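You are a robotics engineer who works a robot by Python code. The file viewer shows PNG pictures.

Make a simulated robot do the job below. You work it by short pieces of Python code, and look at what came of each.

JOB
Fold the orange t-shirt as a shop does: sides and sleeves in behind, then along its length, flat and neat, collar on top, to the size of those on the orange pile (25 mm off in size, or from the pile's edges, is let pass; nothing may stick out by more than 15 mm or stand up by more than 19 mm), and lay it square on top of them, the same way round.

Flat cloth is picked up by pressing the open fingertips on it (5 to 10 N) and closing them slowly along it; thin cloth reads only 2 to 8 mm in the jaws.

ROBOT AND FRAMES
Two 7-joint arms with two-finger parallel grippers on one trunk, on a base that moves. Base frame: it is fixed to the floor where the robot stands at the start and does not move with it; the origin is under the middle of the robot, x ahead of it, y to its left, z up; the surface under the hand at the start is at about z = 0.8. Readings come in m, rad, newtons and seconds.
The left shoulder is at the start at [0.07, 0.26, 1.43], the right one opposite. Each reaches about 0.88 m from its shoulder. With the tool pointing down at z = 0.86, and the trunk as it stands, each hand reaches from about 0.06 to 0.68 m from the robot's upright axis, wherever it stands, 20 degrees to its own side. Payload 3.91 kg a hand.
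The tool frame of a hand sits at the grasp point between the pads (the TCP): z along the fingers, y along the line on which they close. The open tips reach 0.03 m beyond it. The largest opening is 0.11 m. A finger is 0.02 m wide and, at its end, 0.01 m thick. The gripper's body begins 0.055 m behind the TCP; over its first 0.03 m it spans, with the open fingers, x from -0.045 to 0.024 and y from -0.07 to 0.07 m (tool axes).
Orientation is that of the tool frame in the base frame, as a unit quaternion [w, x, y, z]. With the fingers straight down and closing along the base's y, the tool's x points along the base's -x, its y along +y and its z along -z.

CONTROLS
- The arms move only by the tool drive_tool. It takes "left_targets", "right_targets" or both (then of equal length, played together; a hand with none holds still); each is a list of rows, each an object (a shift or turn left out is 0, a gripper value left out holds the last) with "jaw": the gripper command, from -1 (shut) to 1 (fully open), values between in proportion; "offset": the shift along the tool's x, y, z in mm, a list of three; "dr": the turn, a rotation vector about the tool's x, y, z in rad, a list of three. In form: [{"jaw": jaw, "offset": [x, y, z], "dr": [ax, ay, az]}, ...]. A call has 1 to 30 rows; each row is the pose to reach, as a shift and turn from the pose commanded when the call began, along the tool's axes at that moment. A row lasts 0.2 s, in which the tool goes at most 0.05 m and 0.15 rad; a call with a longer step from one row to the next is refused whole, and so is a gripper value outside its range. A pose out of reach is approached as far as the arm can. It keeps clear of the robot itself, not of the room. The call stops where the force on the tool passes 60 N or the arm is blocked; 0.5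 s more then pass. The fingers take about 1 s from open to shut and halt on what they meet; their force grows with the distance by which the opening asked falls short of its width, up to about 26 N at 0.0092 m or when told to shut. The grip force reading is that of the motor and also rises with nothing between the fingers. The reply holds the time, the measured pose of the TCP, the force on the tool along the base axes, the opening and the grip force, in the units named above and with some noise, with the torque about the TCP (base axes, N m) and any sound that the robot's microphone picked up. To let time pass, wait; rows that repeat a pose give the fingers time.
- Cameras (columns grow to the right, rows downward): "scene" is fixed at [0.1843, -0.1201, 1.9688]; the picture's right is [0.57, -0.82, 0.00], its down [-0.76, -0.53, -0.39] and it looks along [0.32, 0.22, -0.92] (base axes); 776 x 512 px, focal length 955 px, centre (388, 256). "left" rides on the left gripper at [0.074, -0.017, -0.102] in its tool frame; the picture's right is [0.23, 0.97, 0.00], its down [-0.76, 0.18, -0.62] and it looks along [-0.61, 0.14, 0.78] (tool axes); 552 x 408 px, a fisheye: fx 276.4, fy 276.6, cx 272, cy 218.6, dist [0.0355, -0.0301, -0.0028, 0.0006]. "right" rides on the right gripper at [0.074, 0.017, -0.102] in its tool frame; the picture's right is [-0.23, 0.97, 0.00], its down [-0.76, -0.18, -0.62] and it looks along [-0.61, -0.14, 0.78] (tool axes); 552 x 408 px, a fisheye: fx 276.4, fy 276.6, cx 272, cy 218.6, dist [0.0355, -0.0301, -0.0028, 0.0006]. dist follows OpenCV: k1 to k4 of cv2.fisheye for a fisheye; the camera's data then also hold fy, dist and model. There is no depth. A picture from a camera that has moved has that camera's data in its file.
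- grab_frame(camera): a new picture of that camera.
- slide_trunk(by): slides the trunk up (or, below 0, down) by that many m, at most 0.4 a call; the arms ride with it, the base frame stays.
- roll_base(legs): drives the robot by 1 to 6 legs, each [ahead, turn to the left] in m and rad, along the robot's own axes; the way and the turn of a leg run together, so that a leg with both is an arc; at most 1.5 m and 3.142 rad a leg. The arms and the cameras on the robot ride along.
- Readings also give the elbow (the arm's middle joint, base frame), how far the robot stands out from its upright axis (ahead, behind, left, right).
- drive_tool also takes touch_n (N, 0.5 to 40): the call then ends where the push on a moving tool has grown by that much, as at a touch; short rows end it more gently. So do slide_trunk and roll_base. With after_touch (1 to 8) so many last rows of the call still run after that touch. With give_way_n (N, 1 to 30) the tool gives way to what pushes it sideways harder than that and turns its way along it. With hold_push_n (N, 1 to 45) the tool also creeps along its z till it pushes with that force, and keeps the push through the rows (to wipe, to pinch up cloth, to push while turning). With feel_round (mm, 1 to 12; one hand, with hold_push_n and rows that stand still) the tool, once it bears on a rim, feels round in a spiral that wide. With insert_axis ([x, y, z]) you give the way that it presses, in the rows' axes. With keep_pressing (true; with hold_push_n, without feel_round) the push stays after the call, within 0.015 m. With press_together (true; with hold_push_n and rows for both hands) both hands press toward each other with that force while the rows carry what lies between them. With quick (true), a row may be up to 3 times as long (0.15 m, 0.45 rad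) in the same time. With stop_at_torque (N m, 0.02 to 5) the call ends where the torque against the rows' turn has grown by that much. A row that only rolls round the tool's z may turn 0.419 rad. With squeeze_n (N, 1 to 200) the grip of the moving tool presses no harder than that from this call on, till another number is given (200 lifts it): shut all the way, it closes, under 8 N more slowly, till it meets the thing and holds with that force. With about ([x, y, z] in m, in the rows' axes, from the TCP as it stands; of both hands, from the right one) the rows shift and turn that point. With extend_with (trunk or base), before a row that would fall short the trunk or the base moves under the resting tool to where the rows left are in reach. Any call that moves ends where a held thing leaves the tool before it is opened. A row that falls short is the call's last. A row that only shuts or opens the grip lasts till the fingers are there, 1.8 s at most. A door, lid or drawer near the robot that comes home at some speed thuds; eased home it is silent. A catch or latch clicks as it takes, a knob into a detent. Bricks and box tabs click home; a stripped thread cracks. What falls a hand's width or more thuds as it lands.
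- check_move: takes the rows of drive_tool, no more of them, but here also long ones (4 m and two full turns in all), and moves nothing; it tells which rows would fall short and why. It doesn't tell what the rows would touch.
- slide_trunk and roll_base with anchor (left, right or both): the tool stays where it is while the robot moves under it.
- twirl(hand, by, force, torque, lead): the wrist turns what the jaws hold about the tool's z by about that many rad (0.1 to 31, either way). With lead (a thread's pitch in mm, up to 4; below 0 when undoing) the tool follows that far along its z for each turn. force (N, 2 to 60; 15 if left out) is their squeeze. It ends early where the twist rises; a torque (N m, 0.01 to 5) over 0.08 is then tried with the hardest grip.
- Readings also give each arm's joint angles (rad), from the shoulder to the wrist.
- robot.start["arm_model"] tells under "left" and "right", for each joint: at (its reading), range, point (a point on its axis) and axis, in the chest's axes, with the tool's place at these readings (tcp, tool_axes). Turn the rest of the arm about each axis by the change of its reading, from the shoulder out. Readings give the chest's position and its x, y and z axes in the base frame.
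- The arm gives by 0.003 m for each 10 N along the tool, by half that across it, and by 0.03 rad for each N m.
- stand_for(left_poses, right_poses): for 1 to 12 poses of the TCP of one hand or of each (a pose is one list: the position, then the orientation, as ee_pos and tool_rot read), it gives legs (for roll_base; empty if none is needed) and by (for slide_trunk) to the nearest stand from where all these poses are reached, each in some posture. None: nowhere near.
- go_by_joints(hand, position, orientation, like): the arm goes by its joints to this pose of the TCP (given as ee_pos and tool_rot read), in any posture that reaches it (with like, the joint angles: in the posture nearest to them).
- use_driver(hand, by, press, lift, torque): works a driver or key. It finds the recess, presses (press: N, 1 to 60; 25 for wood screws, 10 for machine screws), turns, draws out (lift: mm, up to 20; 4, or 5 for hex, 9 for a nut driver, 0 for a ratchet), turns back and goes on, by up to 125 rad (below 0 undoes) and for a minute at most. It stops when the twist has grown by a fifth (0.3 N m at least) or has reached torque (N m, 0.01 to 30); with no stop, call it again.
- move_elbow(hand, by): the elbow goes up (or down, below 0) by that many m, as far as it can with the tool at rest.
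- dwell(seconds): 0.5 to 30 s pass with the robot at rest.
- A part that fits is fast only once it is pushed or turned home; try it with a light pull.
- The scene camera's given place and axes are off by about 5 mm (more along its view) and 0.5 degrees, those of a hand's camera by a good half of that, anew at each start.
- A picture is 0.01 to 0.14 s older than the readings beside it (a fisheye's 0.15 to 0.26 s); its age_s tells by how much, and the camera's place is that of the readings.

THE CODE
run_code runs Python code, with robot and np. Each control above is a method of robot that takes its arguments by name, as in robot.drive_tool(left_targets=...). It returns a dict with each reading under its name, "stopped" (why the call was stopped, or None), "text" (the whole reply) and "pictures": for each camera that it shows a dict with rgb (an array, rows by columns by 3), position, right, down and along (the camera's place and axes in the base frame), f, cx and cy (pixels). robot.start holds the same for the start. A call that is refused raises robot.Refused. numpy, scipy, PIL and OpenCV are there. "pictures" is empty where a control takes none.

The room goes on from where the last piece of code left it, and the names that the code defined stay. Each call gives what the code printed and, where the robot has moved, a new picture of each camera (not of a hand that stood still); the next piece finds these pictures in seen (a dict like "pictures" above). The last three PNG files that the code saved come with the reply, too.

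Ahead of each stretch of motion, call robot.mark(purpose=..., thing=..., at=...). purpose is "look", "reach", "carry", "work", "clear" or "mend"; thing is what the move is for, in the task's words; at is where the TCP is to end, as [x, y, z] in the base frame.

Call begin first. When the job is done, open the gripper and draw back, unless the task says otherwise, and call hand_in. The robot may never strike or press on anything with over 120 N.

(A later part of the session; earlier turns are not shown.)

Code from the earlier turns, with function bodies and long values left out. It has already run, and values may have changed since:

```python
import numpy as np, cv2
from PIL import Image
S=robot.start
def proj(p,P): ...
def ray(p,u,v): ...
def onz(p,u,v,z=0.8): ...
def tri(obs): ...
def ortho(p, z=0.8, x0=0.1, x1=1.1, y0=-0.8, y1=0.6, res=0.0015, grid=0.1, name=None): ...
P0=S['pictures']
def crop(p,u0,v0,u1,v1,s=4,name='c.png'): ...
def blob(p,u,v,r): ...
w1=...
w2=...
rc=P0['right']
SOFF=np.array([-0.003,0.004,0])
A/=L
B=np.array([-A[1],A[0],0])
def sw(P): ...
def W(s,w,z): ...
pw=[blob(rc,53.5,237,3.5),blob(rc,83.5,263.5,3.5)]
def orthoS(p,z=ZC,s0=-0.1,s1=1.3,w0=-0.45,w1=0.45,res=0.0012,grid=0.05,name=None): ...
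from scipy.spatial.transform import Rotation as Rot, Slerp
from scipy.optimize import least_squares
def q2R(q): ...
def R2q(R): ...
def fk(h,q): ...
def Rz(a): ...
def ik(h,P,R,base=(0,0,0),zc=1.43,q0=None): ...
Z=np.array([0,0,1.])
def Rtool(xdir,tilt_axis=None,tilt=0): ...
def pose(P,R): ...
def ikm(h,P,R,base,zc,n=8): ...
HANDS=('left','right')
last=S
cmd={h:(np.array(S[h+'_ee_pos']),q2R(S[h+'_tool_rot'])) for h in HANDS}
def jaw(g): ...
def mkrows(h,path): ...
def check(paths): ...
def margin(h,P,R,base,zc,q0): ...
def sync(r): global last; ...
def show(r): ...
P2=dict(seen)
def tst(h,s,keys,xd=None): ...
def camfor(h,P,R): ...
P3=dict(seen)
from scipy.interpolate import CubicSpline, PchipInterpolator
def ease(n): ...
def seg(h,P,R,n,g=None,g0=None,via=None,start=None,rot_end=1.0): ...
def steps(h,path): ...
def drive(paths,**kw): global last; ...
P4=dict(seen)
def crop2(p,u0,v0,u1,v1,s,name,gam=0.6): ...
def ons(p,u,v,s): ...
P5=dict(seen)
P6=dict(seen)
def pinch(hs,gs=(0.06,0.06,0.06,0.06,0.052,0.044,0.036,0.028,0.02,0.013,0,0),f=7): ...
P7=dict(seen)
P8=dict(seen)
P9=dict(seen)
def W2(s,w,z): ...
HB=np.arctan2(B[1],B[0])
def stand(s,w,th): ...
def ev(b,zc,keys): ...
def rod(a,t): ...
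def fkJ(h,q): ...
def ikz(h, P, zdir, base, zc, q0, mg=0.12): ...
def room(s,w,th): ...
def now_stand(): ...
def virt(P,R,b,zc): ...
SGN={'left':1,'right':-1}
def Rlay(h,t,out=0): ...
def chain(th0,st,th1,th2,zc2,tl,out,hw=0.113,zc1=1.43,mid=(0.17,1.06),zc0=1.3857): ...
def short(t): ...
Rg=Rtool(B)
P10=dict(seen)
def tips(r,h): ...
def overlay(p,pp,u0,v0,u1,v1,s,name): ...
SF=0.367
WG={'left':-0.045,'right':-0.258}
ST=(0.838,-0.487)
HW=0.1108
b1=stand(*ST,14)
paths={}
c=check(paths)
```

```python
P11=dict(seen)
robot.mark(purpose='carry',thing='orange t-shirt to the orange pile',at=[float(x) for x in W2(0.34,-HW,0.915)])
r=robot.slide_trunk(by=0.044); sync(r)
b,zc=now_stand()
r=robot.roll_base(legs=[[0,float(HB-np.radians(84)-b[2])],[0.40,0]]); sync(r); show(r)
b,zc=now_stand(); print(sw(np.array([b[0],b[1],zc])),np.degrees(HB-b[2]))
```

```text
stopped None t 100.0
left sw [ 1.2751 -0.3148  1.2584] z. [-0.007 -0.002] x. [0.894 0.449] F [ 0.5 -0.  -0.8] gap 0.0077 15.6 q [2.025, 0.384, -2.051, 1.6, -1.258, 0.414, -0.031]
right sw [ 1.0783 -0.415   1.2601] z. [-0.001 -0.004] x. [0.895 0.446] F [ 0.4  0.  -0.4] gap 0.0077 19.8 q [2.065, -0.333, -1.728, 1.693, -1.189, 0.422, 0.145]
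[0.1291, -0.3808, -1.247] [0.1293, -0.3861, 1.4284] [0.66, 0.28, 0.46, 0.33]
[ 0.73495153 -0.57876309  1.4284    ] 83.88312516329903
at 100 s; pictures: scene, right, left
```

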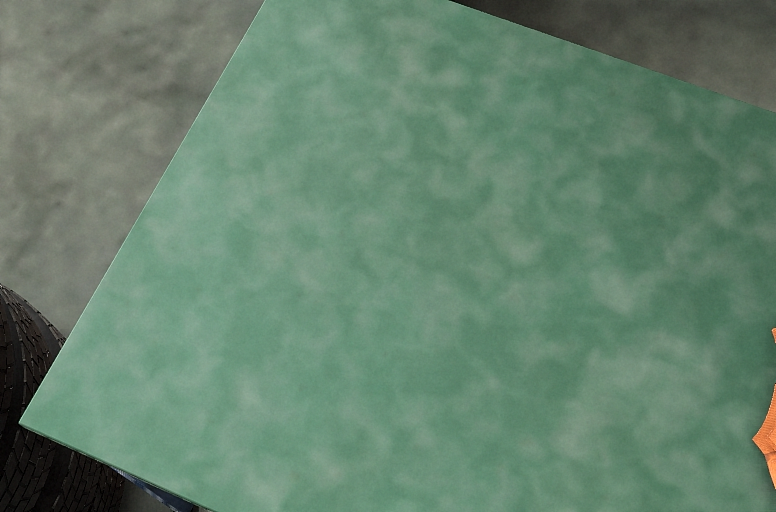

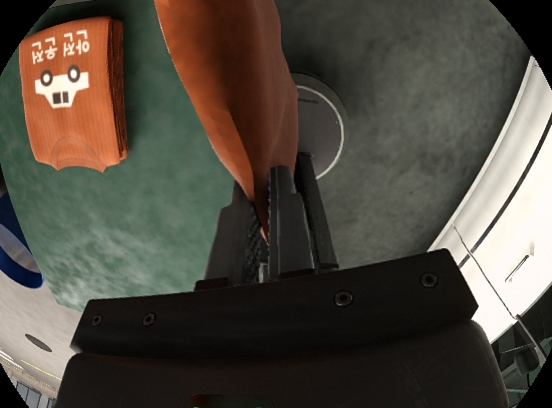

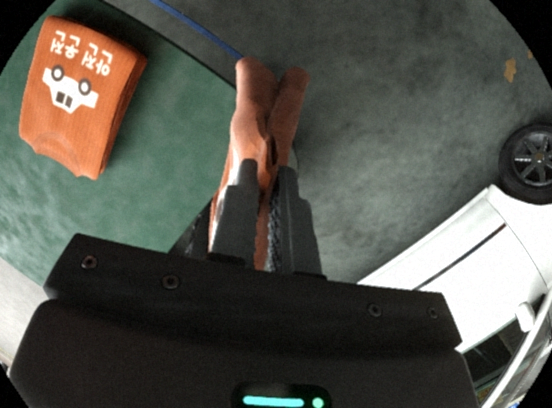

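```python
P12=dict(seen); r12=last
crop2(seen['right'],10,5,140,185,5,'c1.png',1); crop2(seen['left'],10,0,330,200,3,'c2.png',0.7); crop2(P11['left'],445,90,552,240,6,'c3.png',1)
```

```text
at 100 s; pictures: c1.png, c2.png, c3.png
```

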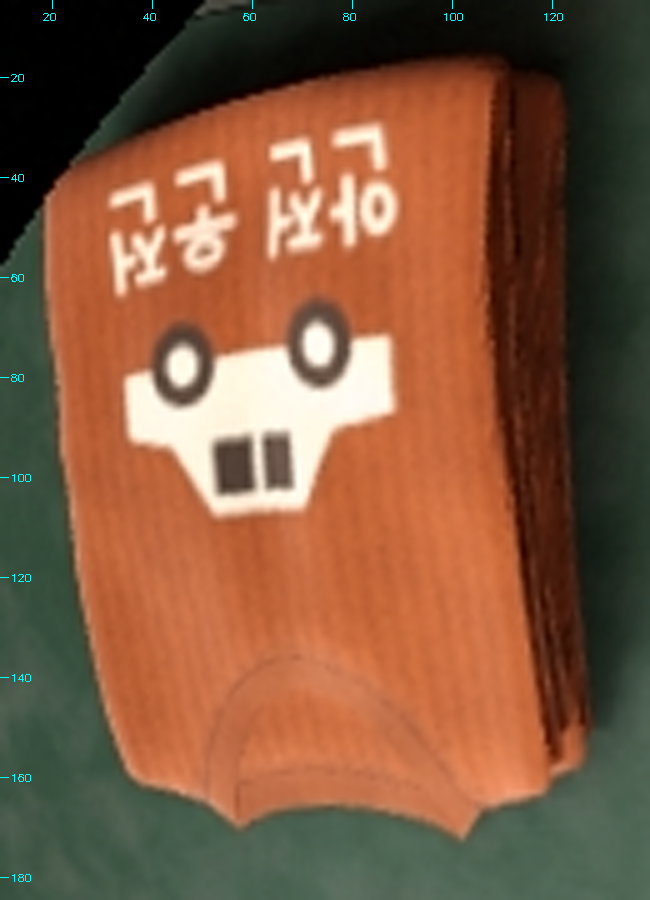

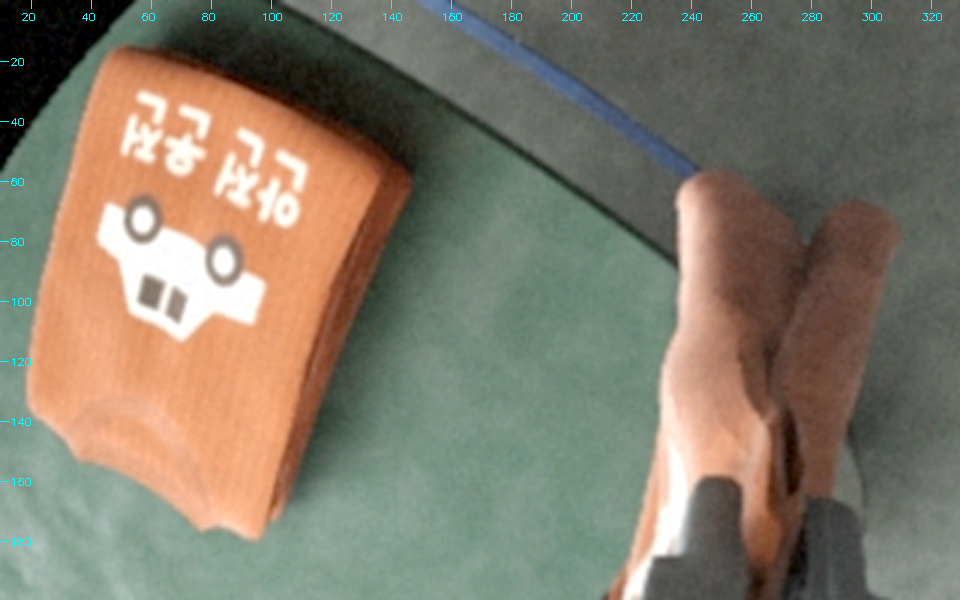

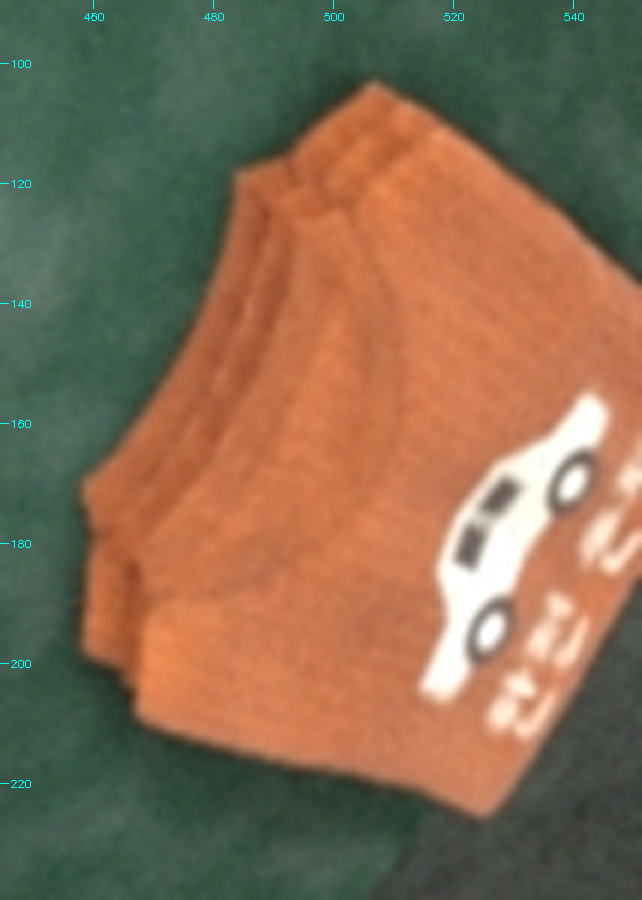

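```python
def bl(p,u,v,r): return (p,*blob(p,u,v,r))
for D in (P0,P2,P3,P4,P5,P6,P7,P8,P9,P10,P11,P12):
    for k in D: D[k]['name']=k
obs={'pwN':[(rc,*pw[0]),bl(P3['right'],40,188,5),bl(P11['left'],526,194.5,3),bl(P12['right'],73.3,73,4),bl(P12['left'],84.5,86.5,4)],
     'pwF':[(rc,*pw[1]),bl(P3['right'],60,230,5),bl(P11['left'],539.5,170,3),bl(P12['right'],46,77.5,4),bl(P12['left'],57.3,72.5,4)],
     'colN':[(rc,105,156),(P3['right'],170,149),(P2['right'],14.5,149.5),(P12['right'],102.5,172),(P12['left'],76,176),(P11['left'],467,181)],
     'colF':[(P2['right'],63.5,221.5),(P12['right'],57.5,170),(P12['left'],36,153),(P11['left'],493,126.5)],
     'w1':w1[1:]+[bl(P2['right'],407,38,8),bl(P2['left'],91,141,5)],
     'w2':w2[1:]+[bl(P2['right'],412,107,8)],
     'w3':[bl(P10['left'],130,168,6),bl(P10['right'],84,18,7)],
     'tabC':[(P8['left'],212,0.5),(P10['right'],55,276),(P11['right'],130,180),(P11['left'],100,195)]}
obs['tabC']=obs['tabC'][1:]
def fix(p,x=None):
    x=CAL if x is None else x
    c=x[:6] if p['name']=='left' else x[6:12]
    M=np.stack([p['right'],p['down'],p['along']],1); q=dict(p)
    q['position']=p['position']+M@c[3:]; M2=M@Rot.from_rotvec(c[:3]).as_matrix()
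    q['right'],q['down'],q['along']=M2.T; return q
# fingertip inner-face corners seen in P10 (symmetric pair; gap and tip length left free)
r10={'left':(W(0.3704,-0.0453,0.9313)),'right':(W(0.371,-0.2584,0.9308))}
ft={'left':[(202.5,149.5),(332,177.5)],'right':[(199.5,184),(327.5,156.5)]}
names=list(obs); X0=np.array([tri(obs[n])[0] for n in names])
def resid(v):
    x=v[:12]; X=v[15:].reshape(-1,3); out=[]
    for i,n in enumerate(names):
        for p,u,vv in obs[n]: out+=list((proj(fix(p,x),X[i])-[u,vv])/1.3)
    for h in HANDS:
        for sg,(u,vv) in zip((-1,1),ft[h]):
            out+=list((proj(fix(P10[h],x),r10[h]+Rg@np.array([0.01+v[12],sg*(0.0345+v[13]),0.03+v[14]]))-[u,vv])/1.5)
    out+=list(v[12:15]/0.002); out+=list(x/np.array([.006]*3+[.003]*3+[.006]*3+[.003]*3))
    out.append((X[names.index('tabC')][2]-0.8)/0.002); out.append((X[names.index('w1')][2]-0.804)/0.002)
    return np.array(out)
s_=least_squares(resid,np.r_[np.zeros(15),X0.ravel()],x_scale=0.003,loss='soft_l1'); CAL=s_.x[:12]
print(np.round(CAL,4),np.round(s_.x[12:15],4),np.sqrt(np.mean(s_.fun**2)))
XX=dict(zip(names,s_.x[15:].reshape(-1,3)))
for n in names: print(n,np.round(sw(XX[n]),4),[np.round(proj(fix(p),XX[n])-[u,v],0).tolist() for p,u,v in obs[n]])
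orthoS(fix(P12['right']),0.852,0.72,1.26,-0.2,0.25,0.0006,name='c1.png');orthoS(fix(P12['left']),0.852,0.72,1.26,-0.2,0.25,0.0006,name='c2.png');orthoS(fix(P11['left']),0.852,0.72,1.26,-0.2,0.25,0.0006,name='c3.png')
pl=fix(P12['left'])
for z in (0.0,0.1,0.2,0.3): print(z,np.round(sw(onz(pl,152,0,z)),3),np.round(sw(onz(pl,240,55,z)),3))
print('edge',np.round(sw(onz(pl,104,0,0.8)),3),np.round(sw(onz(pl,234,88,0.8)),3))
```

```text
[-0.0003  0.0035 -0.0033  0.0037 -0.0012 -0.0006  0.005   0.0025  0.0019
  0.0031 -0.0036 -0.0006] [-0.0007  0.0012 -0.0006] 0.3767516712508668
pwN [ 1.0355 -0.0164  0.854 ] [[-1.0, 0.0], [0.0, -0.0], [-0.0, -0.0], [0.0, -0.0], [-0.0, -0.0]]
pwF [1.0274 0.0668 0.8534] [[-1.0, 0.0], [0.0, 0.0], [-0.0, -0.0], [0.0, -0.0], [-0.0, 0.0]]
colN [ 0.7989 -0.072   0.8409] [[1.0, 0.0], [1.0, -1.0], [-1.0, 0.0], [-1.0, -0.0], [0.0, -0.0], [0.0, 0.0]]
colF [0.7811 0.0733 0.8399] [[0.0, -0.0], [0.0, 0.0], [-0.0, -0.0], [1.0, 0.0]]
w1 [ 0.2498 -0.0467  0.8037] [[-0.0, -0.0], [0.0, 0.0], [0.0, -0.0], [-0.0, 0.0]]
w2 [0.2507 0.0408 0.8041] [[-0.0, -0.0], [0.0, 0.0], [0.0, -0.0]]
w3 [ 0.2499 -0.1119  0.8136] [[0.0, -0.0], [-0.0, 0.0]]
tabC [-0.0401 -0.3977  0.8002] [[-0.0, -1.0], [0.0, 0.0], [-0.0, 0.0]]
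0.0 [1.133 0.289 0.   ] [ 1.145 -0.236  0.   ]
0.1 [1.147 0.248 0.1  ] [ 1.158 -0.239  0.1  ]
0.2 [1.162 0.207 0.2  ] [ 1.172 -0.241  0.2  ]
0.3 [1.176 0.166 0.3  ] [ 1.186 -0.244  0.3  ]
edge [1.201 0.066 0.8  ] [ 1.193 -0.288  0.8  ]
at 100 s; pictures: c1.png, c2.png, c3.png
```

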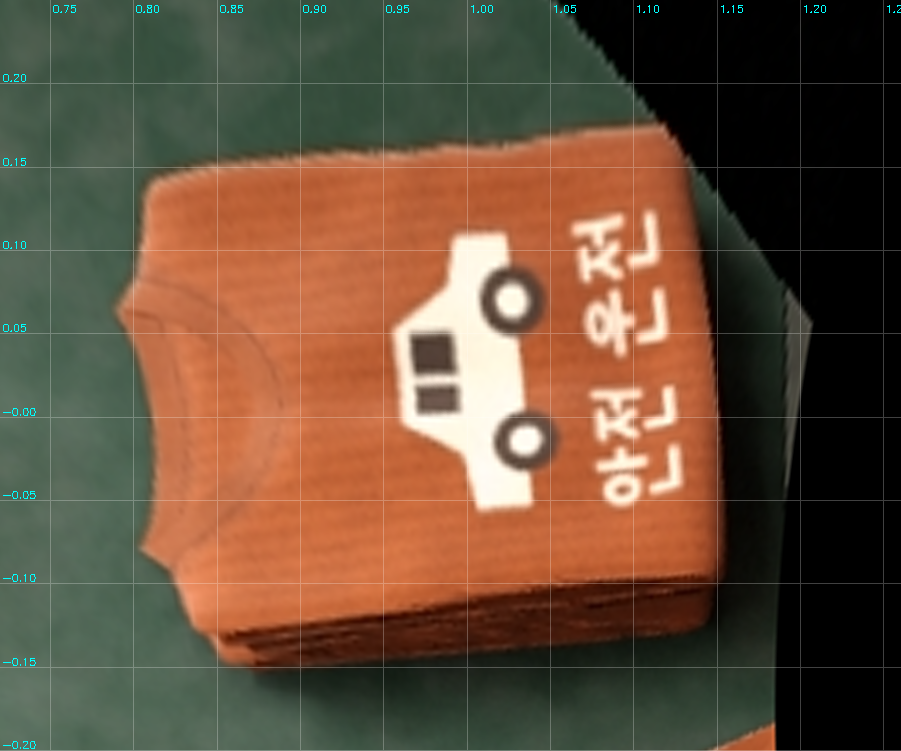

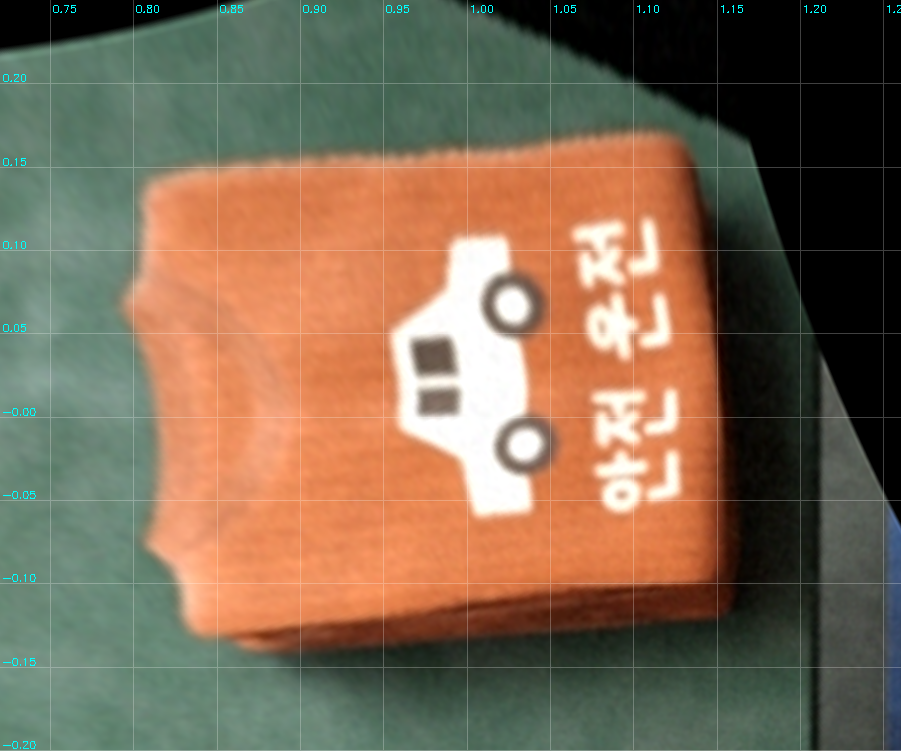

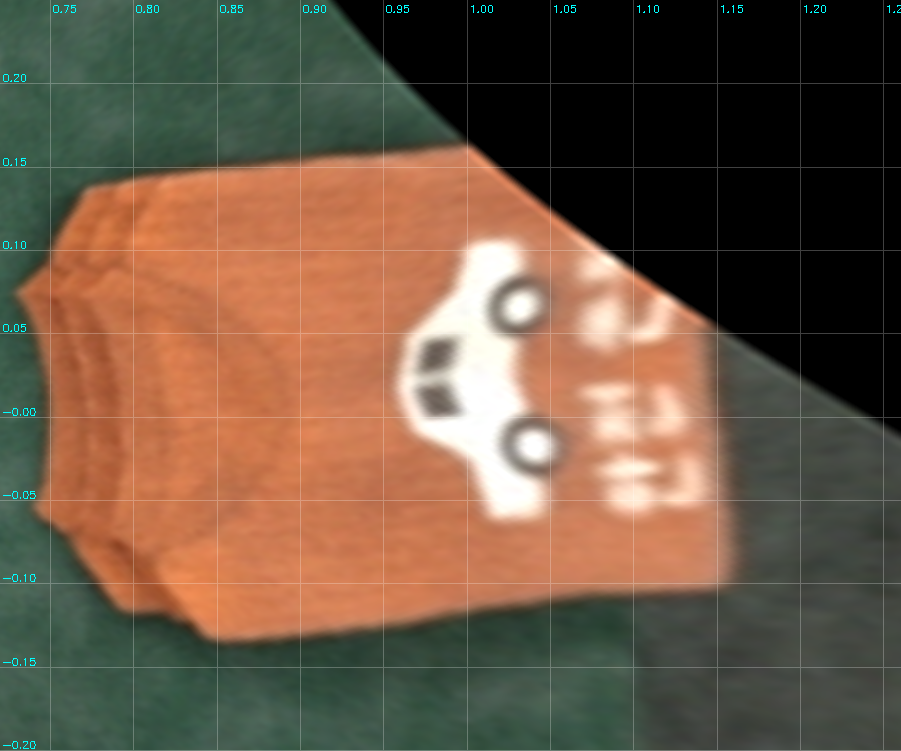

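```python
ang=np.radians(5.7); A2=np.cos(ang)*A+np.sin(ang)*B; B2=-np.sin(ang)*A+np.cos(ang)*B; O2=W(0.79,0.003,0)
def sw2(P): return np.array([(P-O2)@A2,(P-O2)@B2,P[2]])
r=robot.roll_base(legs=[[0.145,float(np.radians(69.5))]]); sync(r); show(r)
b,zc=now_stand(); print(sw(np.array([b[0],b[1],zc])),np.degrees(HB-b[2]))
for h in HANDS: print(h,np.round(sw2(cmd[h][0]),4))
```

```text
stopped None t 106.0
left sw [0.7818 0.1081 1.2598] z. [ 0.002 -0.004] x. [-0.103  0.995] F [ 0.   0.1 -0.9] gap 0.0075 15.3 q [2.025, 0.384, -2.049, 1.602, -1.26, 0.412, -0.026]
right sw [ 0.8043 -0.1111  1.2606] z. [ 0.006 -0.   ] x. [-0.097  0.995] F [-0.3 -0.1 -0.4] gap 0.0075 19.6 q [2.065, -0.333, -1.73, 1.691, -1.189, 0.422, 0.14]
[0.2373, -0.4649, -0.047] [0.2361, -0.4635, 1.4284] [0.66, 0.28, 0.46, 0.33]
[ 0.83348187 -0.49107745  1.4284    ] 14.969121147838456
left [0.0022 0.1054 1.2598]
right [ 0.0029 -0.115   1.2606]
at 106 s; pictures: scene, right, left
```

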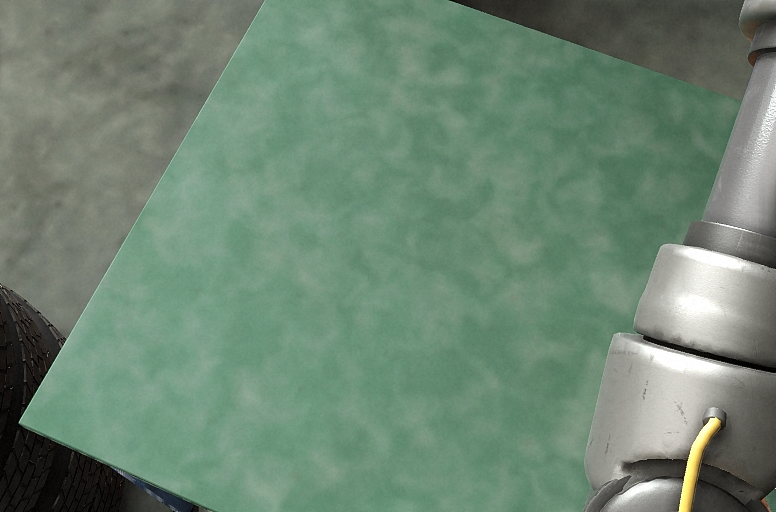

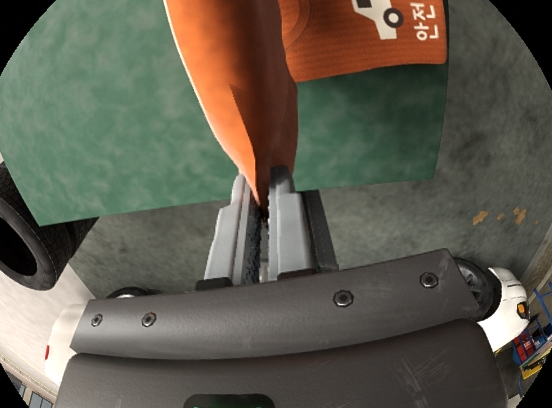

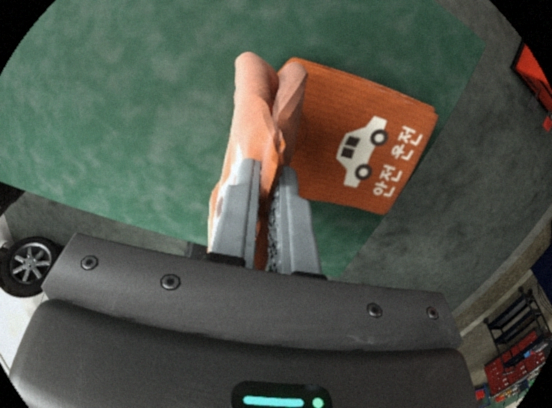

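```python
P13=dict(seen)
for k in P13: P13[k]['name']=k
pl=fix(P13['left']); pr=fix(P13['right'])
for n,u,v in [('shoulder',248,52),('hem',292,62),('hem r',308,75),('sh l',235,62)]: print(n,np.round(sw2(onz(pl,u,v,0.925)),3))
print('pile wheels',np.round(sw(onz(pl,*blob(pl,378,137,4),0.8535)),4),np.round(sw(onz(pl,*blob(pl,364,173,4),0.854)),4),np.round(sw(onz(pr,*blob(pr,393,17,4),0.854)),4))
crop2(pl,195,35,335,275,4,'c1.png',1.2)
bn,zn=now_stand()
def chain2(th2,zc2,tl,out,mid,dfw=0.0):
    b2=(bn[0]+dfw*np.cos(HB-np.radians(th2)),bn[1]+dfw*np.sin(HB-np.radians(th2)),HB-np.radians(th2)); bm=(bn[0],bn[1],(bn[2]+b2[2])/2); ps={}
    for h in HANDS:
        w=SGN[h]*HW
        ps[h]=[(W2(0.005,w,1.19),Rlay(h,0),None),(W2(mid[0],w,mid[1]),Rlay(h,0.08),None),
          virt(W2(mid[0],w,mid[1]),Rlay(h,0.08),bn,zc2),virt(W2(mid[0],w,mid[1]),Rlay(h,0.08),bm,zc2),virt(W2(mid[0],w,mid[1]),Rlay(h,0.08),b2,zc2),
          virt(W2(0.335,w,0.905),Rlay(h,tl,out),b2,zc2),virt(W2(0.37,w,0.91),Rlay(h,tl-0.2,out),b2,zc2),virt(W2(0.36,w,1.0),Rlay(h,tl-0.2,out),b2,zc2)]
    return ps
for a in [(41,1.25,0.25,0.2,(0.16,1.05)),(41,1.25,0.35,0.3,(0.17,1.04)),(43,1.22,0.35,0.25,(0.17,1.04)),(40,1.22,0.3,0.25,(0.18,1.03)),(41,1.22,0.4,0.25,(0.17,1.04),0.015)]:
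    print(a,short(check(chain2(*a))))
```

```text
shoulder [-0.038  0.139  0.925]
hem [0.03  0.139 0.925]
hem r [0.058 0.125 0.925]
sh l [-0.054  0.119  0.925]
pile wheels [1.0301 0.0669 0.8535] [ 1.0379 -0.0165  0.854 ] [ 1.0382 -0.012   0.854 ]
(41, 1.25, 0.25, 0.2, (0.16, 1.05)) every row is in reach
(41, 1.25, 0.35, 0.3, (0.17, 1.04)) left : row 6, 7 (row 6: joint 3 at its end ; short by 0.018 m and 0.035 rad
(43, 1.22, 0.35, 0.25, (0.17, 1.04)) left : row 6 (row 6: joint 3, 5 at its end ; short by 0.008 m and 0.017 rad || right : row 5 (row 5: the arm would meet the robot's body; short by 0.015 m and 0.035 rad
(40, 1.22, 0.3, 0.25, (0.18, 1.03)) left : row 6 (row 6: joint 3 at its end ; short by 0.009 m and 0.017 rad
(41, 1.22, 0.4, 0.25, (0.17, 1.04), 0.015) left : row 6, 7 (row 6: joint 3, 5 at its end ; short by 0.016 m and 0.035 rad
at 107 s; pictures: scene, c1.png
```

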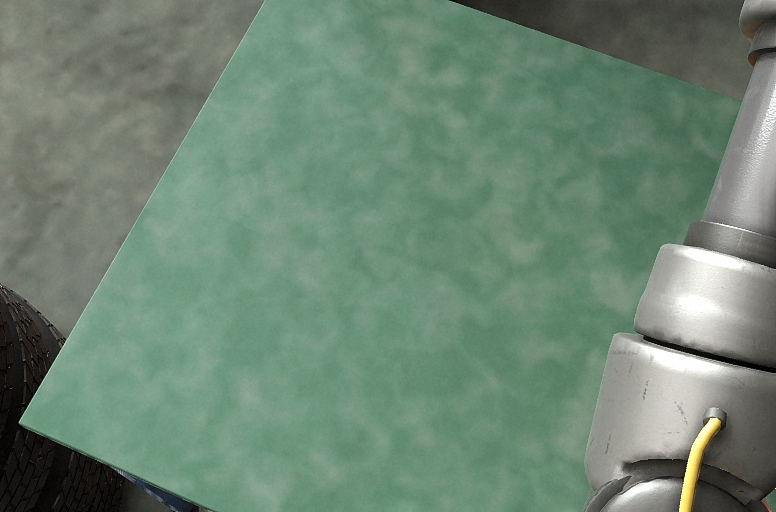

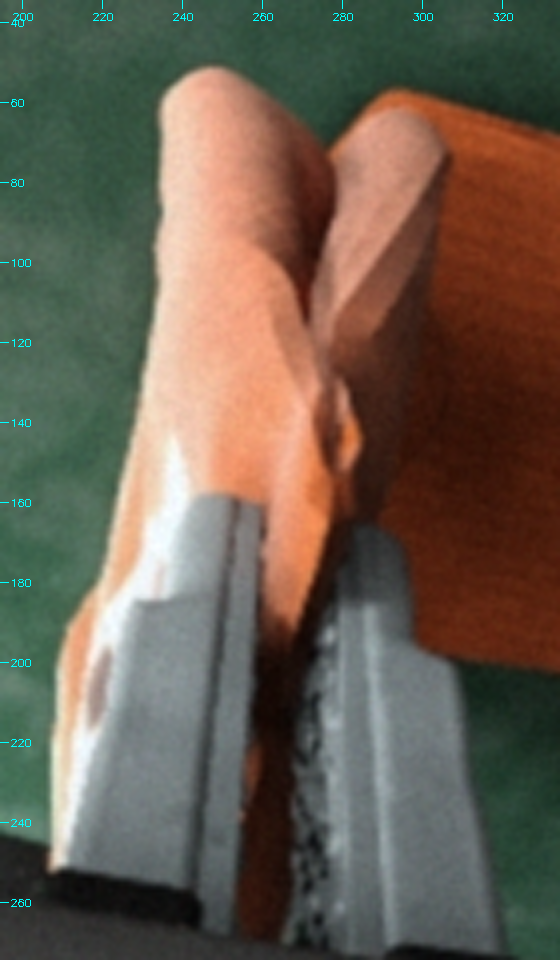

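```python
def curve(h,keys,n):
    # keys: (s,z,tilt,out) along the pile; smooth path from the present pose
    P,R=cmd[h]; c0=sw2(P); K=np.array([(c0[0],c0[2],*keys[0][2:])]+[k for k in keys[1:]])
    d=np.r_[0,np.cumsum(np.linalg.norm(np.diff(K[:,:2],axis=0),axis=1))]; d/=d[-1]
    f=PchipInterpolator(d,K); out=[]
    Rerr=Rot.from_matrix(Rlay(h,*keys[0][2:]).T@R).as_rotvec()
    for t in ease(n):
        s,z,tl,o=f(t); k=max(0,1-4*t)
        out.append((W2(s,SGN[h]*HW*(1-k)+c0[1]*k,z),Rlay(h,tl,o)@Rot.from_rotvec(Rerr*k).as_matrix(),None))
    return out
robot.mark(purpose='carry',thing='orange t-shirt onto the orange pile',at=[float(x) for x in W2(0.344,-HW,0.903)])
for sb in (-0.04,-0.03,-0.02):
    keys=[(0,0,0,0),(sb,1.195,0,0),(sb+0.04,1.153,0.02,0),(0.16,1.04,0.08,0)]
    paths={h:curve(h,keys,22) for h in HANDS}; c=check(paths); print(sb,short(c),steps('left',paths['left']))
    if 'every row' in c: break
if 'every row' in c and sb<=-0.03: r=drive(paths)
```

```text
-0.04 right : row 5, 6, 7, 8 (row 5: joint 2, 5 at its end ; short by 0.015 m and 0.0 rad (np.float64(0.023), 0.009)
-0.03 right : row 6, 7 (row 6: joint 2, 5 at its end ; short by 0.017 m and 0.0 rad (np.float64(0.022), 0.009)
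-0.02 every row is in reach (np.float64(0.021), 0.008)
at 107 s; pictures: scene
```

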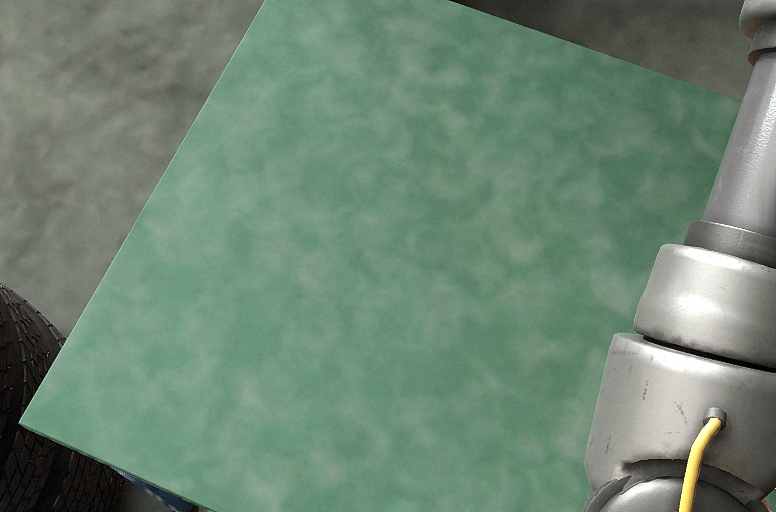

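```python
ok=False
for sb,t0_ in ((-0.036,0.14),(-0.032,0.1),(-0.028,0.08)):
    keys=[(0,0,0,0),(sb,1.195,t0_,0),(sb+0.04,1.153,t0_,0),(0.16,1.04,0.08,0)]
    paths={h:curve(h,keys,22) for h in HANDS}; c=check(paths); print(sb,short(c),steps('left',paths['left']))
    if 'every row' in c: ok=True; break
if ok:
    r=drive(paths)
    for h in HANDS: print(h,np.round(sw2(cmd[h][0]),4))
```

```text
-0.036 every row is in reach (np.float64(0.023), 0.034)
stopped None t 112.3
left sw [0.9388 0.1289 1.04  ] z. [-0.078 -0.001] x. [-0.097  0.995] F [-0.1 -0.2 -0.6] gap 0.0075 15.2 q [1.518, -0.218, -2.288, 0.691, -1.119, 0.464, -0.187]
right sw [ 0.9604 -0.091   1.0397] z. [-0.079 -0.009] x. [-0.099  0.995] F [-0.3  0.1 -0.4] gap 0.0075 19.7 q [1.627, 0.0, -2.138, 1.806, -0.927, -0.058, -0.166]
[0.2373, -0.4649, -0.047] [0.2361, -0.4639, 1.4282] [0.72, 0.28, 0.33, 0.33]
left [0.16   0.1108 1.04  ]
right [ 0.16   -0.1108  1.04  ]
at 113 s; pictures: scene, right, left
```

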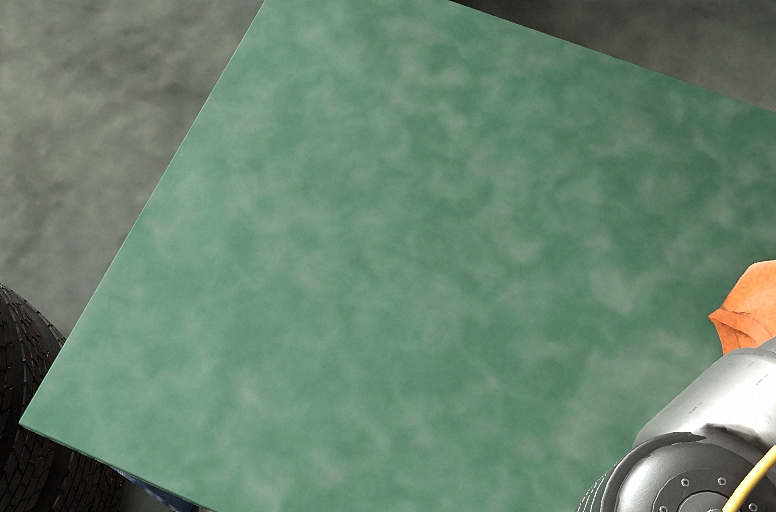

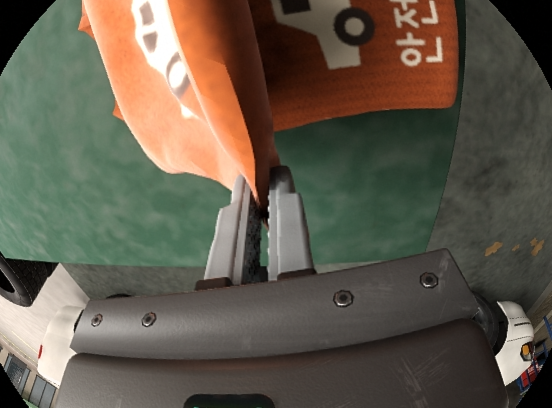

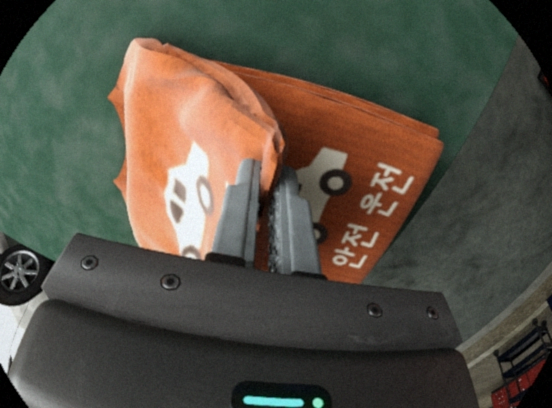

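```python
def snap():
    D=dict(seen)
    for k in D: D[k]['name']=k
    return D
P14=snap()
def orthoP(p,z,name,res=0.0006,s0=-0.12,s1=0.44,w0=-0.22,w1=0.22,gam=0.8):
    if p.get('model')=='fisheye': p=fix(p)
    ss=np.arange(s0,s1,res); ws=np.arange(w1,w0,-res); Wg,Sg=np.meshgrid(ws,ss,indexing='ij')
    P=O2+Sg[...,None]*A2+Wg[...,None]*B2+Z*z
    if p.get('model')!='fisheye': P=P-SOFF+0.005*A
    uv=proj(p,P).astype(np.float32); im=cv2.remap((255*(p['rgb']/255.)**gam).astype(np.uint8),uv[...,0],uv[...,1],cv2.INTER_CUBIC)
    f=lambda s,w:(int(round((s-s0)/res)),int(round((w1-w)/res)))
    cv2.rectangle(im,f(0,0.1375),f(0.357,-0.1375),(0,255,255),1)
    for s in np.arange(-0.1,s1,0.05): cv2.putText(im,'%.2f'%s,(f(s,0)[0]+2,12),0,0.35,(0,255,255),1); cv2.line(im,(f(s,0)[0],0),(f(s,0)[0],20),(0,255,255),1)
    for w in np.arange(-0.2,w1,0.05): cv2.putText(im,'%.2f'%w,(2,f(0,w)[1]-2),0,0.35,(0,255,255),1); cv2.line(im,(0,f(0,w)[1]),(20,f(0,w)[1]),(0,255,255),1)
    Image.fromarray(im).save(name); return im
orthoP(P14['left'],0.855,'c1.png'); orthoP(P14['right'],0.855,'c2.png'); crop2(P14['left'],90,20,310,270,4,'c3.png',1.1)
bn,zn=now_stand()
def chain3(th2,zc2,tl,out,se=0.344,ze=0.903):
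    b2=(bn[0],bn[1],HB-np.radians(th2)); bm=(bn[0],bn[1],(bn[2]+b2[2])/2); ps={}
    for h in HANDS:
        w=SGN[h]*HW; P,R=cmd[h]
        ps[h]=[virt(P,R,bn,zc2),virt(P,R,bm,zc2),virt(P,R,b2,zc2),virt(W2(0.26,w,0.96),Rlay(h,tl/2,out/2),b2,zc2),
          virt(W2(se,w,ze),Rlay(h,tl,out),b2,zc2),virt(W2(se+0.035,w,ze+0.005),Rlay(h,tl-0.25,out),b2,zc2),virt(W2(se+0.025,w,1.0),Rlay(h,tl-0.25,out),b2,zc2)]
    return ps
for a in [(41,1.25,0.25,0.2),(41,1.22,0.25,0.25),(42,1.24,0.25,0.2),(42,1.24,0.2,0.15),(40,1.24,0.2,0.25),(43,1.24,0.25,0.2)]:
    print(a,short(check(chain3(*a))))
```

```text
(41, 1.25, 0.25, 0.2) left : row 5 (row 5: joint 3 at its end ; short by 0.008 m and 0.017 rad
(41, 1.22, 0.25, 0.25) every row is in reach
(42, 1.24, 0.25, 0.2) every row is in reach
(42, 1.24, 0.2, 0.15) every row is in reach
(40, 1.24, 0.2, 0.25) every row is in reach
(43, 1.24, 0.25, 0.2) right : row 3 (row 3: joint 2 at its end ; short by 0.008 m and 0.017 rad; the last pose is in reach with the trunk moved by -0.35 m
at 113 s; pictures: scene, c1.png, c2.png, c3.png
```

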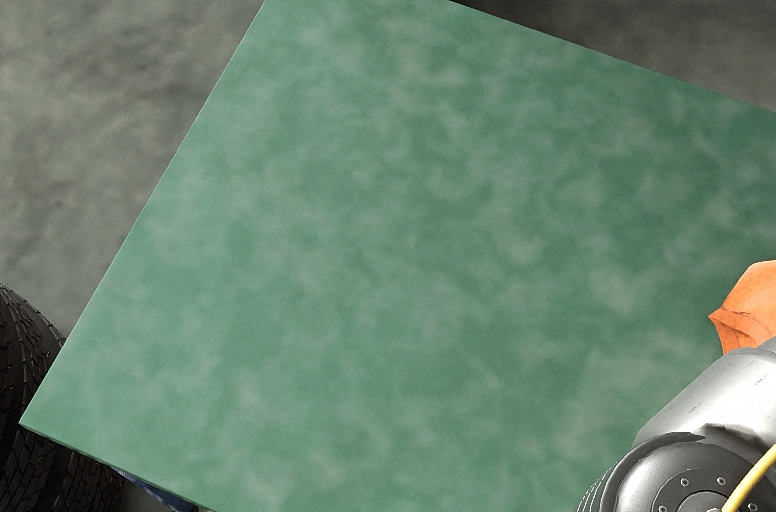

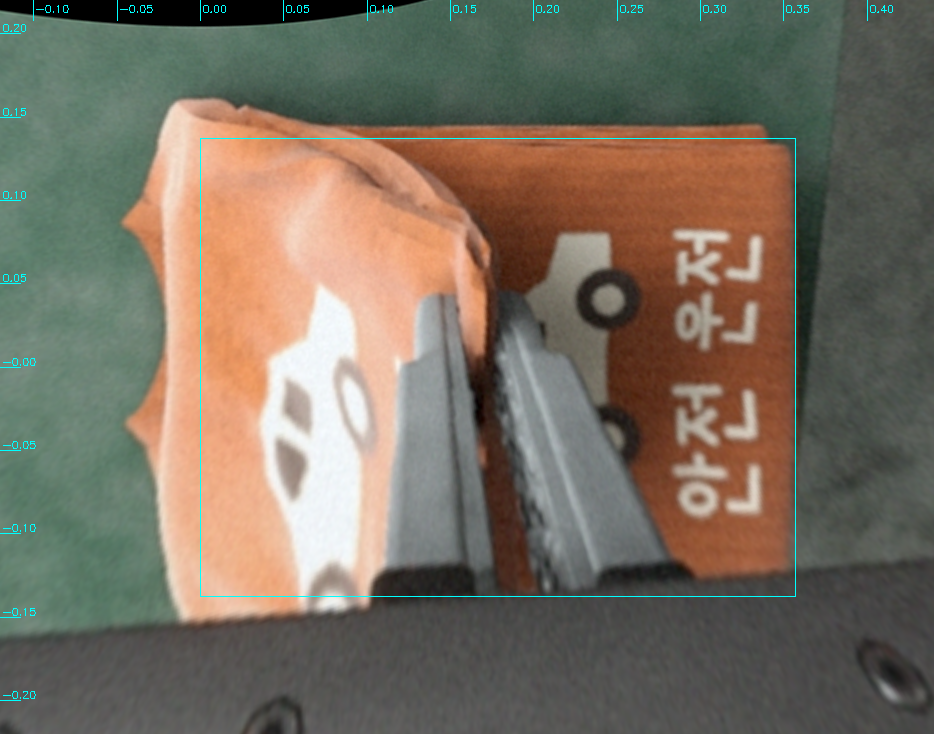

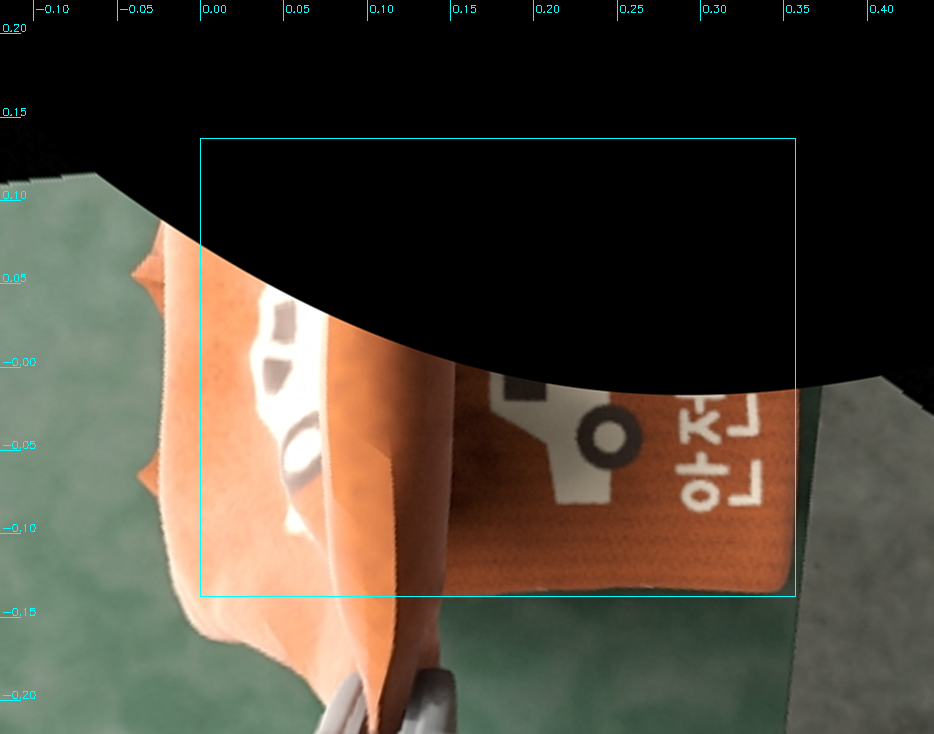

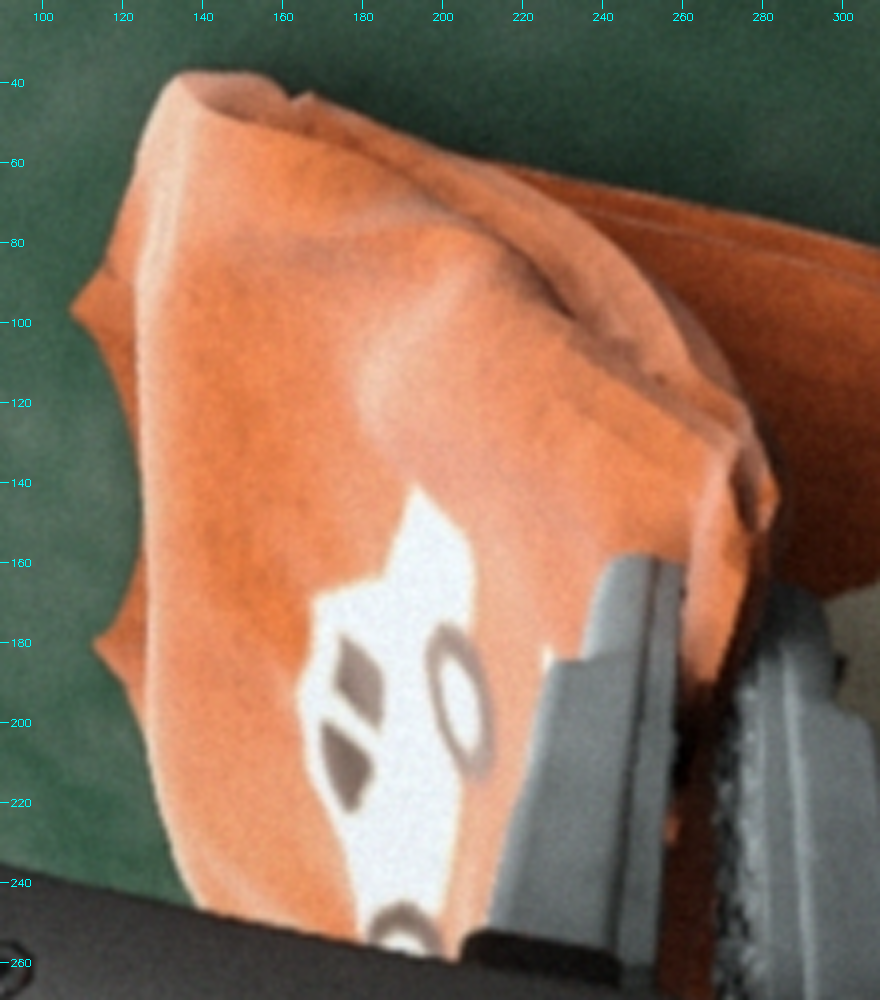

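```python
r=robot.slide_trunk(by=-0.19,anchor='both'); sync(r); show(r)
if not r['stopped']:
    bn,zn=now_stand()
    r=robot.roll_base(legs=[[0,float(HB-np.radians(41.3)-bn[2])]],anchor='both'); sync(r); show(r)
bn,zn=now_stand(); print(sw(np.array([bn[0],bn[1],zn])),np.degrees(HB-bn[2]))
for h in HANDS: print(h,np.round(sw2(cmd[h][0]),4))
```

```text
stopped None t 116.4
left sw [0.9391 0.1295 1.0414] z. [-0.077 -0.009] x. [-0.097  0.995] F [-0.1 -0.2 -0.5] gap 0.0075 14.6 q [1.862, -0.159, -2.129, 0.859, -1.381, 0.593, -0.241]
right sw [ 0.9607 -0.0908  1.0409] z. [-0.079 -0.009] x. [-0.097  0.995] F [-0.2  0.2 -0.4] gap 0.0075 19.0 q [2.016, 0.082, -1.911, 1.986, -1.037, 0.291, -0.014]
[0.2373, -0.4649, -0.047] [0.2362, -0.4644, 1.2388] [0.72, 0.28, 0.32, 0.34]
stopped None t 121.0
left sw [0.9386 0.1294 1.04  ] z. [-0.076 -0.003] x. [-0.097  0.995] F [ 0.1 -0.1 -0.5] gap 0.0075 14.6 q [1.922, 0.541, -1.979, 1.576, -1.428, 0.307, 0.159]
right sw [ 0.96   -0.0909  1.0394] z. [-0.079 -0.009] x. [-0.097  0.995] F [-0.3  0.1 -0.3] gap 0.0075 19.0 q [2.032, -0.342, -1.89, 1.567, -1.005, 0.463, -0.335]
[0.2351, -0.463, -0.43] [0.2362, -0.464, 1.2386] [0.63, 0.28, 0.51, 0.33]
[ 0.83399168 -0.49108716  1.2386    ] 37.180163389184216
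left [0.1604 0.111  1.04  ]
right [ 0.1598 -0.1103  1.0394]
at 121 s; pictures: scene
```

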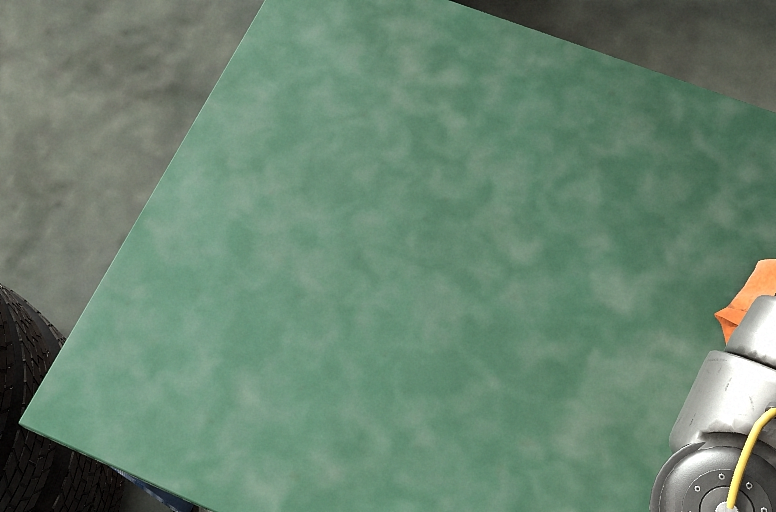

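```python
print(r['text'])
for a in [(37.18,zn,0.25,0.25),(37.18,zn,0.2,0.3),(37.18,zn,0.1,0.25),(37.18,zn,0.15,0.35)]:
    ps=chain3(*a); print(a,short(check({h:ps[h][3:] for h in HANDS})))
for th in (41,43,45):
  b2=(bn[0],bn[1],HB-np.radians(th)); ps={}
  for h in HANDS:
    w=SGN[h]*HW; P=W2(0.26,w,0.965); R=Rlay(h,0.15,0.1)
    ps[h]=[(P,R,None),virt(P,R,b2,zn),virt(W2(0.344,w,0.903),Rlay(h,0.3,0.15),b2,zn),virt(W2(0.38,w,0.908),Rlay(h,0.1,0.15),b2,zn),virt(W2(0.37,w,1.0),Rlay(h,0.1,0.15),b2,zn)]
  print(th,short(check(ps)))
```

```text
time_s: 121.0
left_ee_pos: [0.8647, -0.4329, 1.04]
left_tool_rot: [-0.038, 0.987, 0.156, -0.004]
left_wrist_force: [-0.1, -0.1, -0.5]
left_moment: [0.0, 0.01, -0.03]
left_finger_gap: 0.0075
left_finger_force: 14.6
left_joint angles: [1.922, 0.541, -1.979, 1.576, -1.428, 0.307, 0.159]
left_elbow: [0.773, -0.238, 1.344]
right_ee_pos: [0.6541, -0.5011, 1.0394]
right_tool_rot: [-0.039, 0.987, 0.156, -0.007]
right_wrist_force: [0.0, 0.3, -0.3]
right_moment: [-0.04, -0.01, -0.06]
right_finger_gap: 0.0075
right_finger_force: 19.0
right_joint angles: [2.032, -0.342, -1.89, 1.567, -1.005, 0.463, -0.335]
right_elbow: [0.541, -0.721, 1.384]
trunk travel left (down, up): [-0.749, 0.191]
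robot x, y, heading: [0.2351, -0.463, -0.43]
stands out: [0.63, 0.28, 0.51, 0.33]
chest position: [0.2362, -0.464, 1.2386]
chest axes: [[0.9079, -0.4191, -0.0001], [0.4191, 0.9079, -0.0004], [0.0003, 0.0004, 1.0]]
cut short: leg 1
(37.18, 1.2386, 0.25, 0.25) left : row 2, 3 (row 2: joint 3 at its end ; short by 0.02 m and 0.035 rad; the last pose is in reach with the trunk moved by -0.2 m
(37.18, 1.2386, 0.2, 0.3) every row is in reach
(37.18, 1.2386, 0.1, 0.25) every row is in reach
(37.18, 1.2386, 0.15, 0.35) every row is in reach
41 left : row 3, 4 (row 3: joint 3 at its end ; short by 0.022 m and 0.035 rad; the last pose is in reach with the trunk moved by 0.05 m
43 left : row 3, 4 (row 3: joint 3 at its end ; short by 0.013 m and 0.017 rad
45 left : row 3 (row 3: joint 3 at its end ; short by 0.005 m and 0.0 rad
at 122 s; pictures: scene
```

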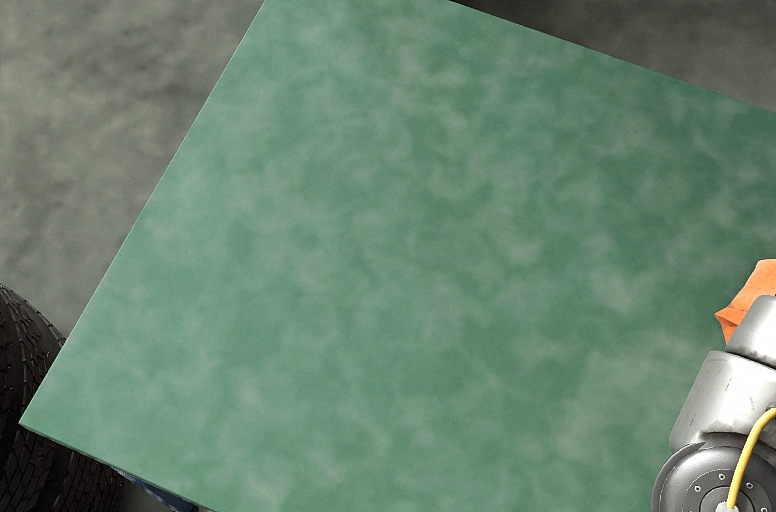

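```python
TL={'left':0.16,'right':0.28}; OUT=0.28; paths={}
for h in HANDS:
    keys=[(0,0,0.08,0),(0.26,0.962,(0.08+TL[h])/2,OUT/2),(0.342+(0.004 if h=='right' else 0),0.903,TL[h],OUT)]
    pp=curve(h,keys,17)
    if h=='left': pp=[(P-B2*0.005*(i+1)/17,R,g) for i,(P,R,g) in enumerate(pp)]
    paths[h]=pp
ex={h:paths[h]+[(paths[h][-1][0]+A2*0.035+Z*0.005,Rlay(h,TL[h]-0.25,OUT),None)] for h in HANDS}
c=check(ex); print(short(c))
if 'every row' in c:
    r=drive(paths)
    for h in HANDS: print(h,np.round(sw2(cmd[h][0]),4))
```

```text
every row is in reach
stopped None t 126.0
left sw [1.1192 0.1417 0.9041] z. [-0.186  0.252] x. [-0.093  0.958] F [-1.8 -0.2  2.2] gap 0.0077 15.4 q [1.587, -0.192, -2.416, 0.606, -1.236, 0.419, 0.073]
right sw [ 1.1448 -0.0732  0.9036] z. [-0.273 -0.026] x. [-0.1    0.995] F [-1.5  0.5  0.9] gap 0.0075 20.1 q [1.717, -0.016, -2.183, 1.382, -0.792, 0.463, -0.822]
[0.2351, -0.463, -0.43] [0.2358, -0.4637, 1.238] [0.73, 0.28, 0.33, 0.33]
left [0.342  0.1058 0.903 ]
right [ 0.346  -0.1108  0.903 ]
at 126 s; pictures: scene, right, left
```

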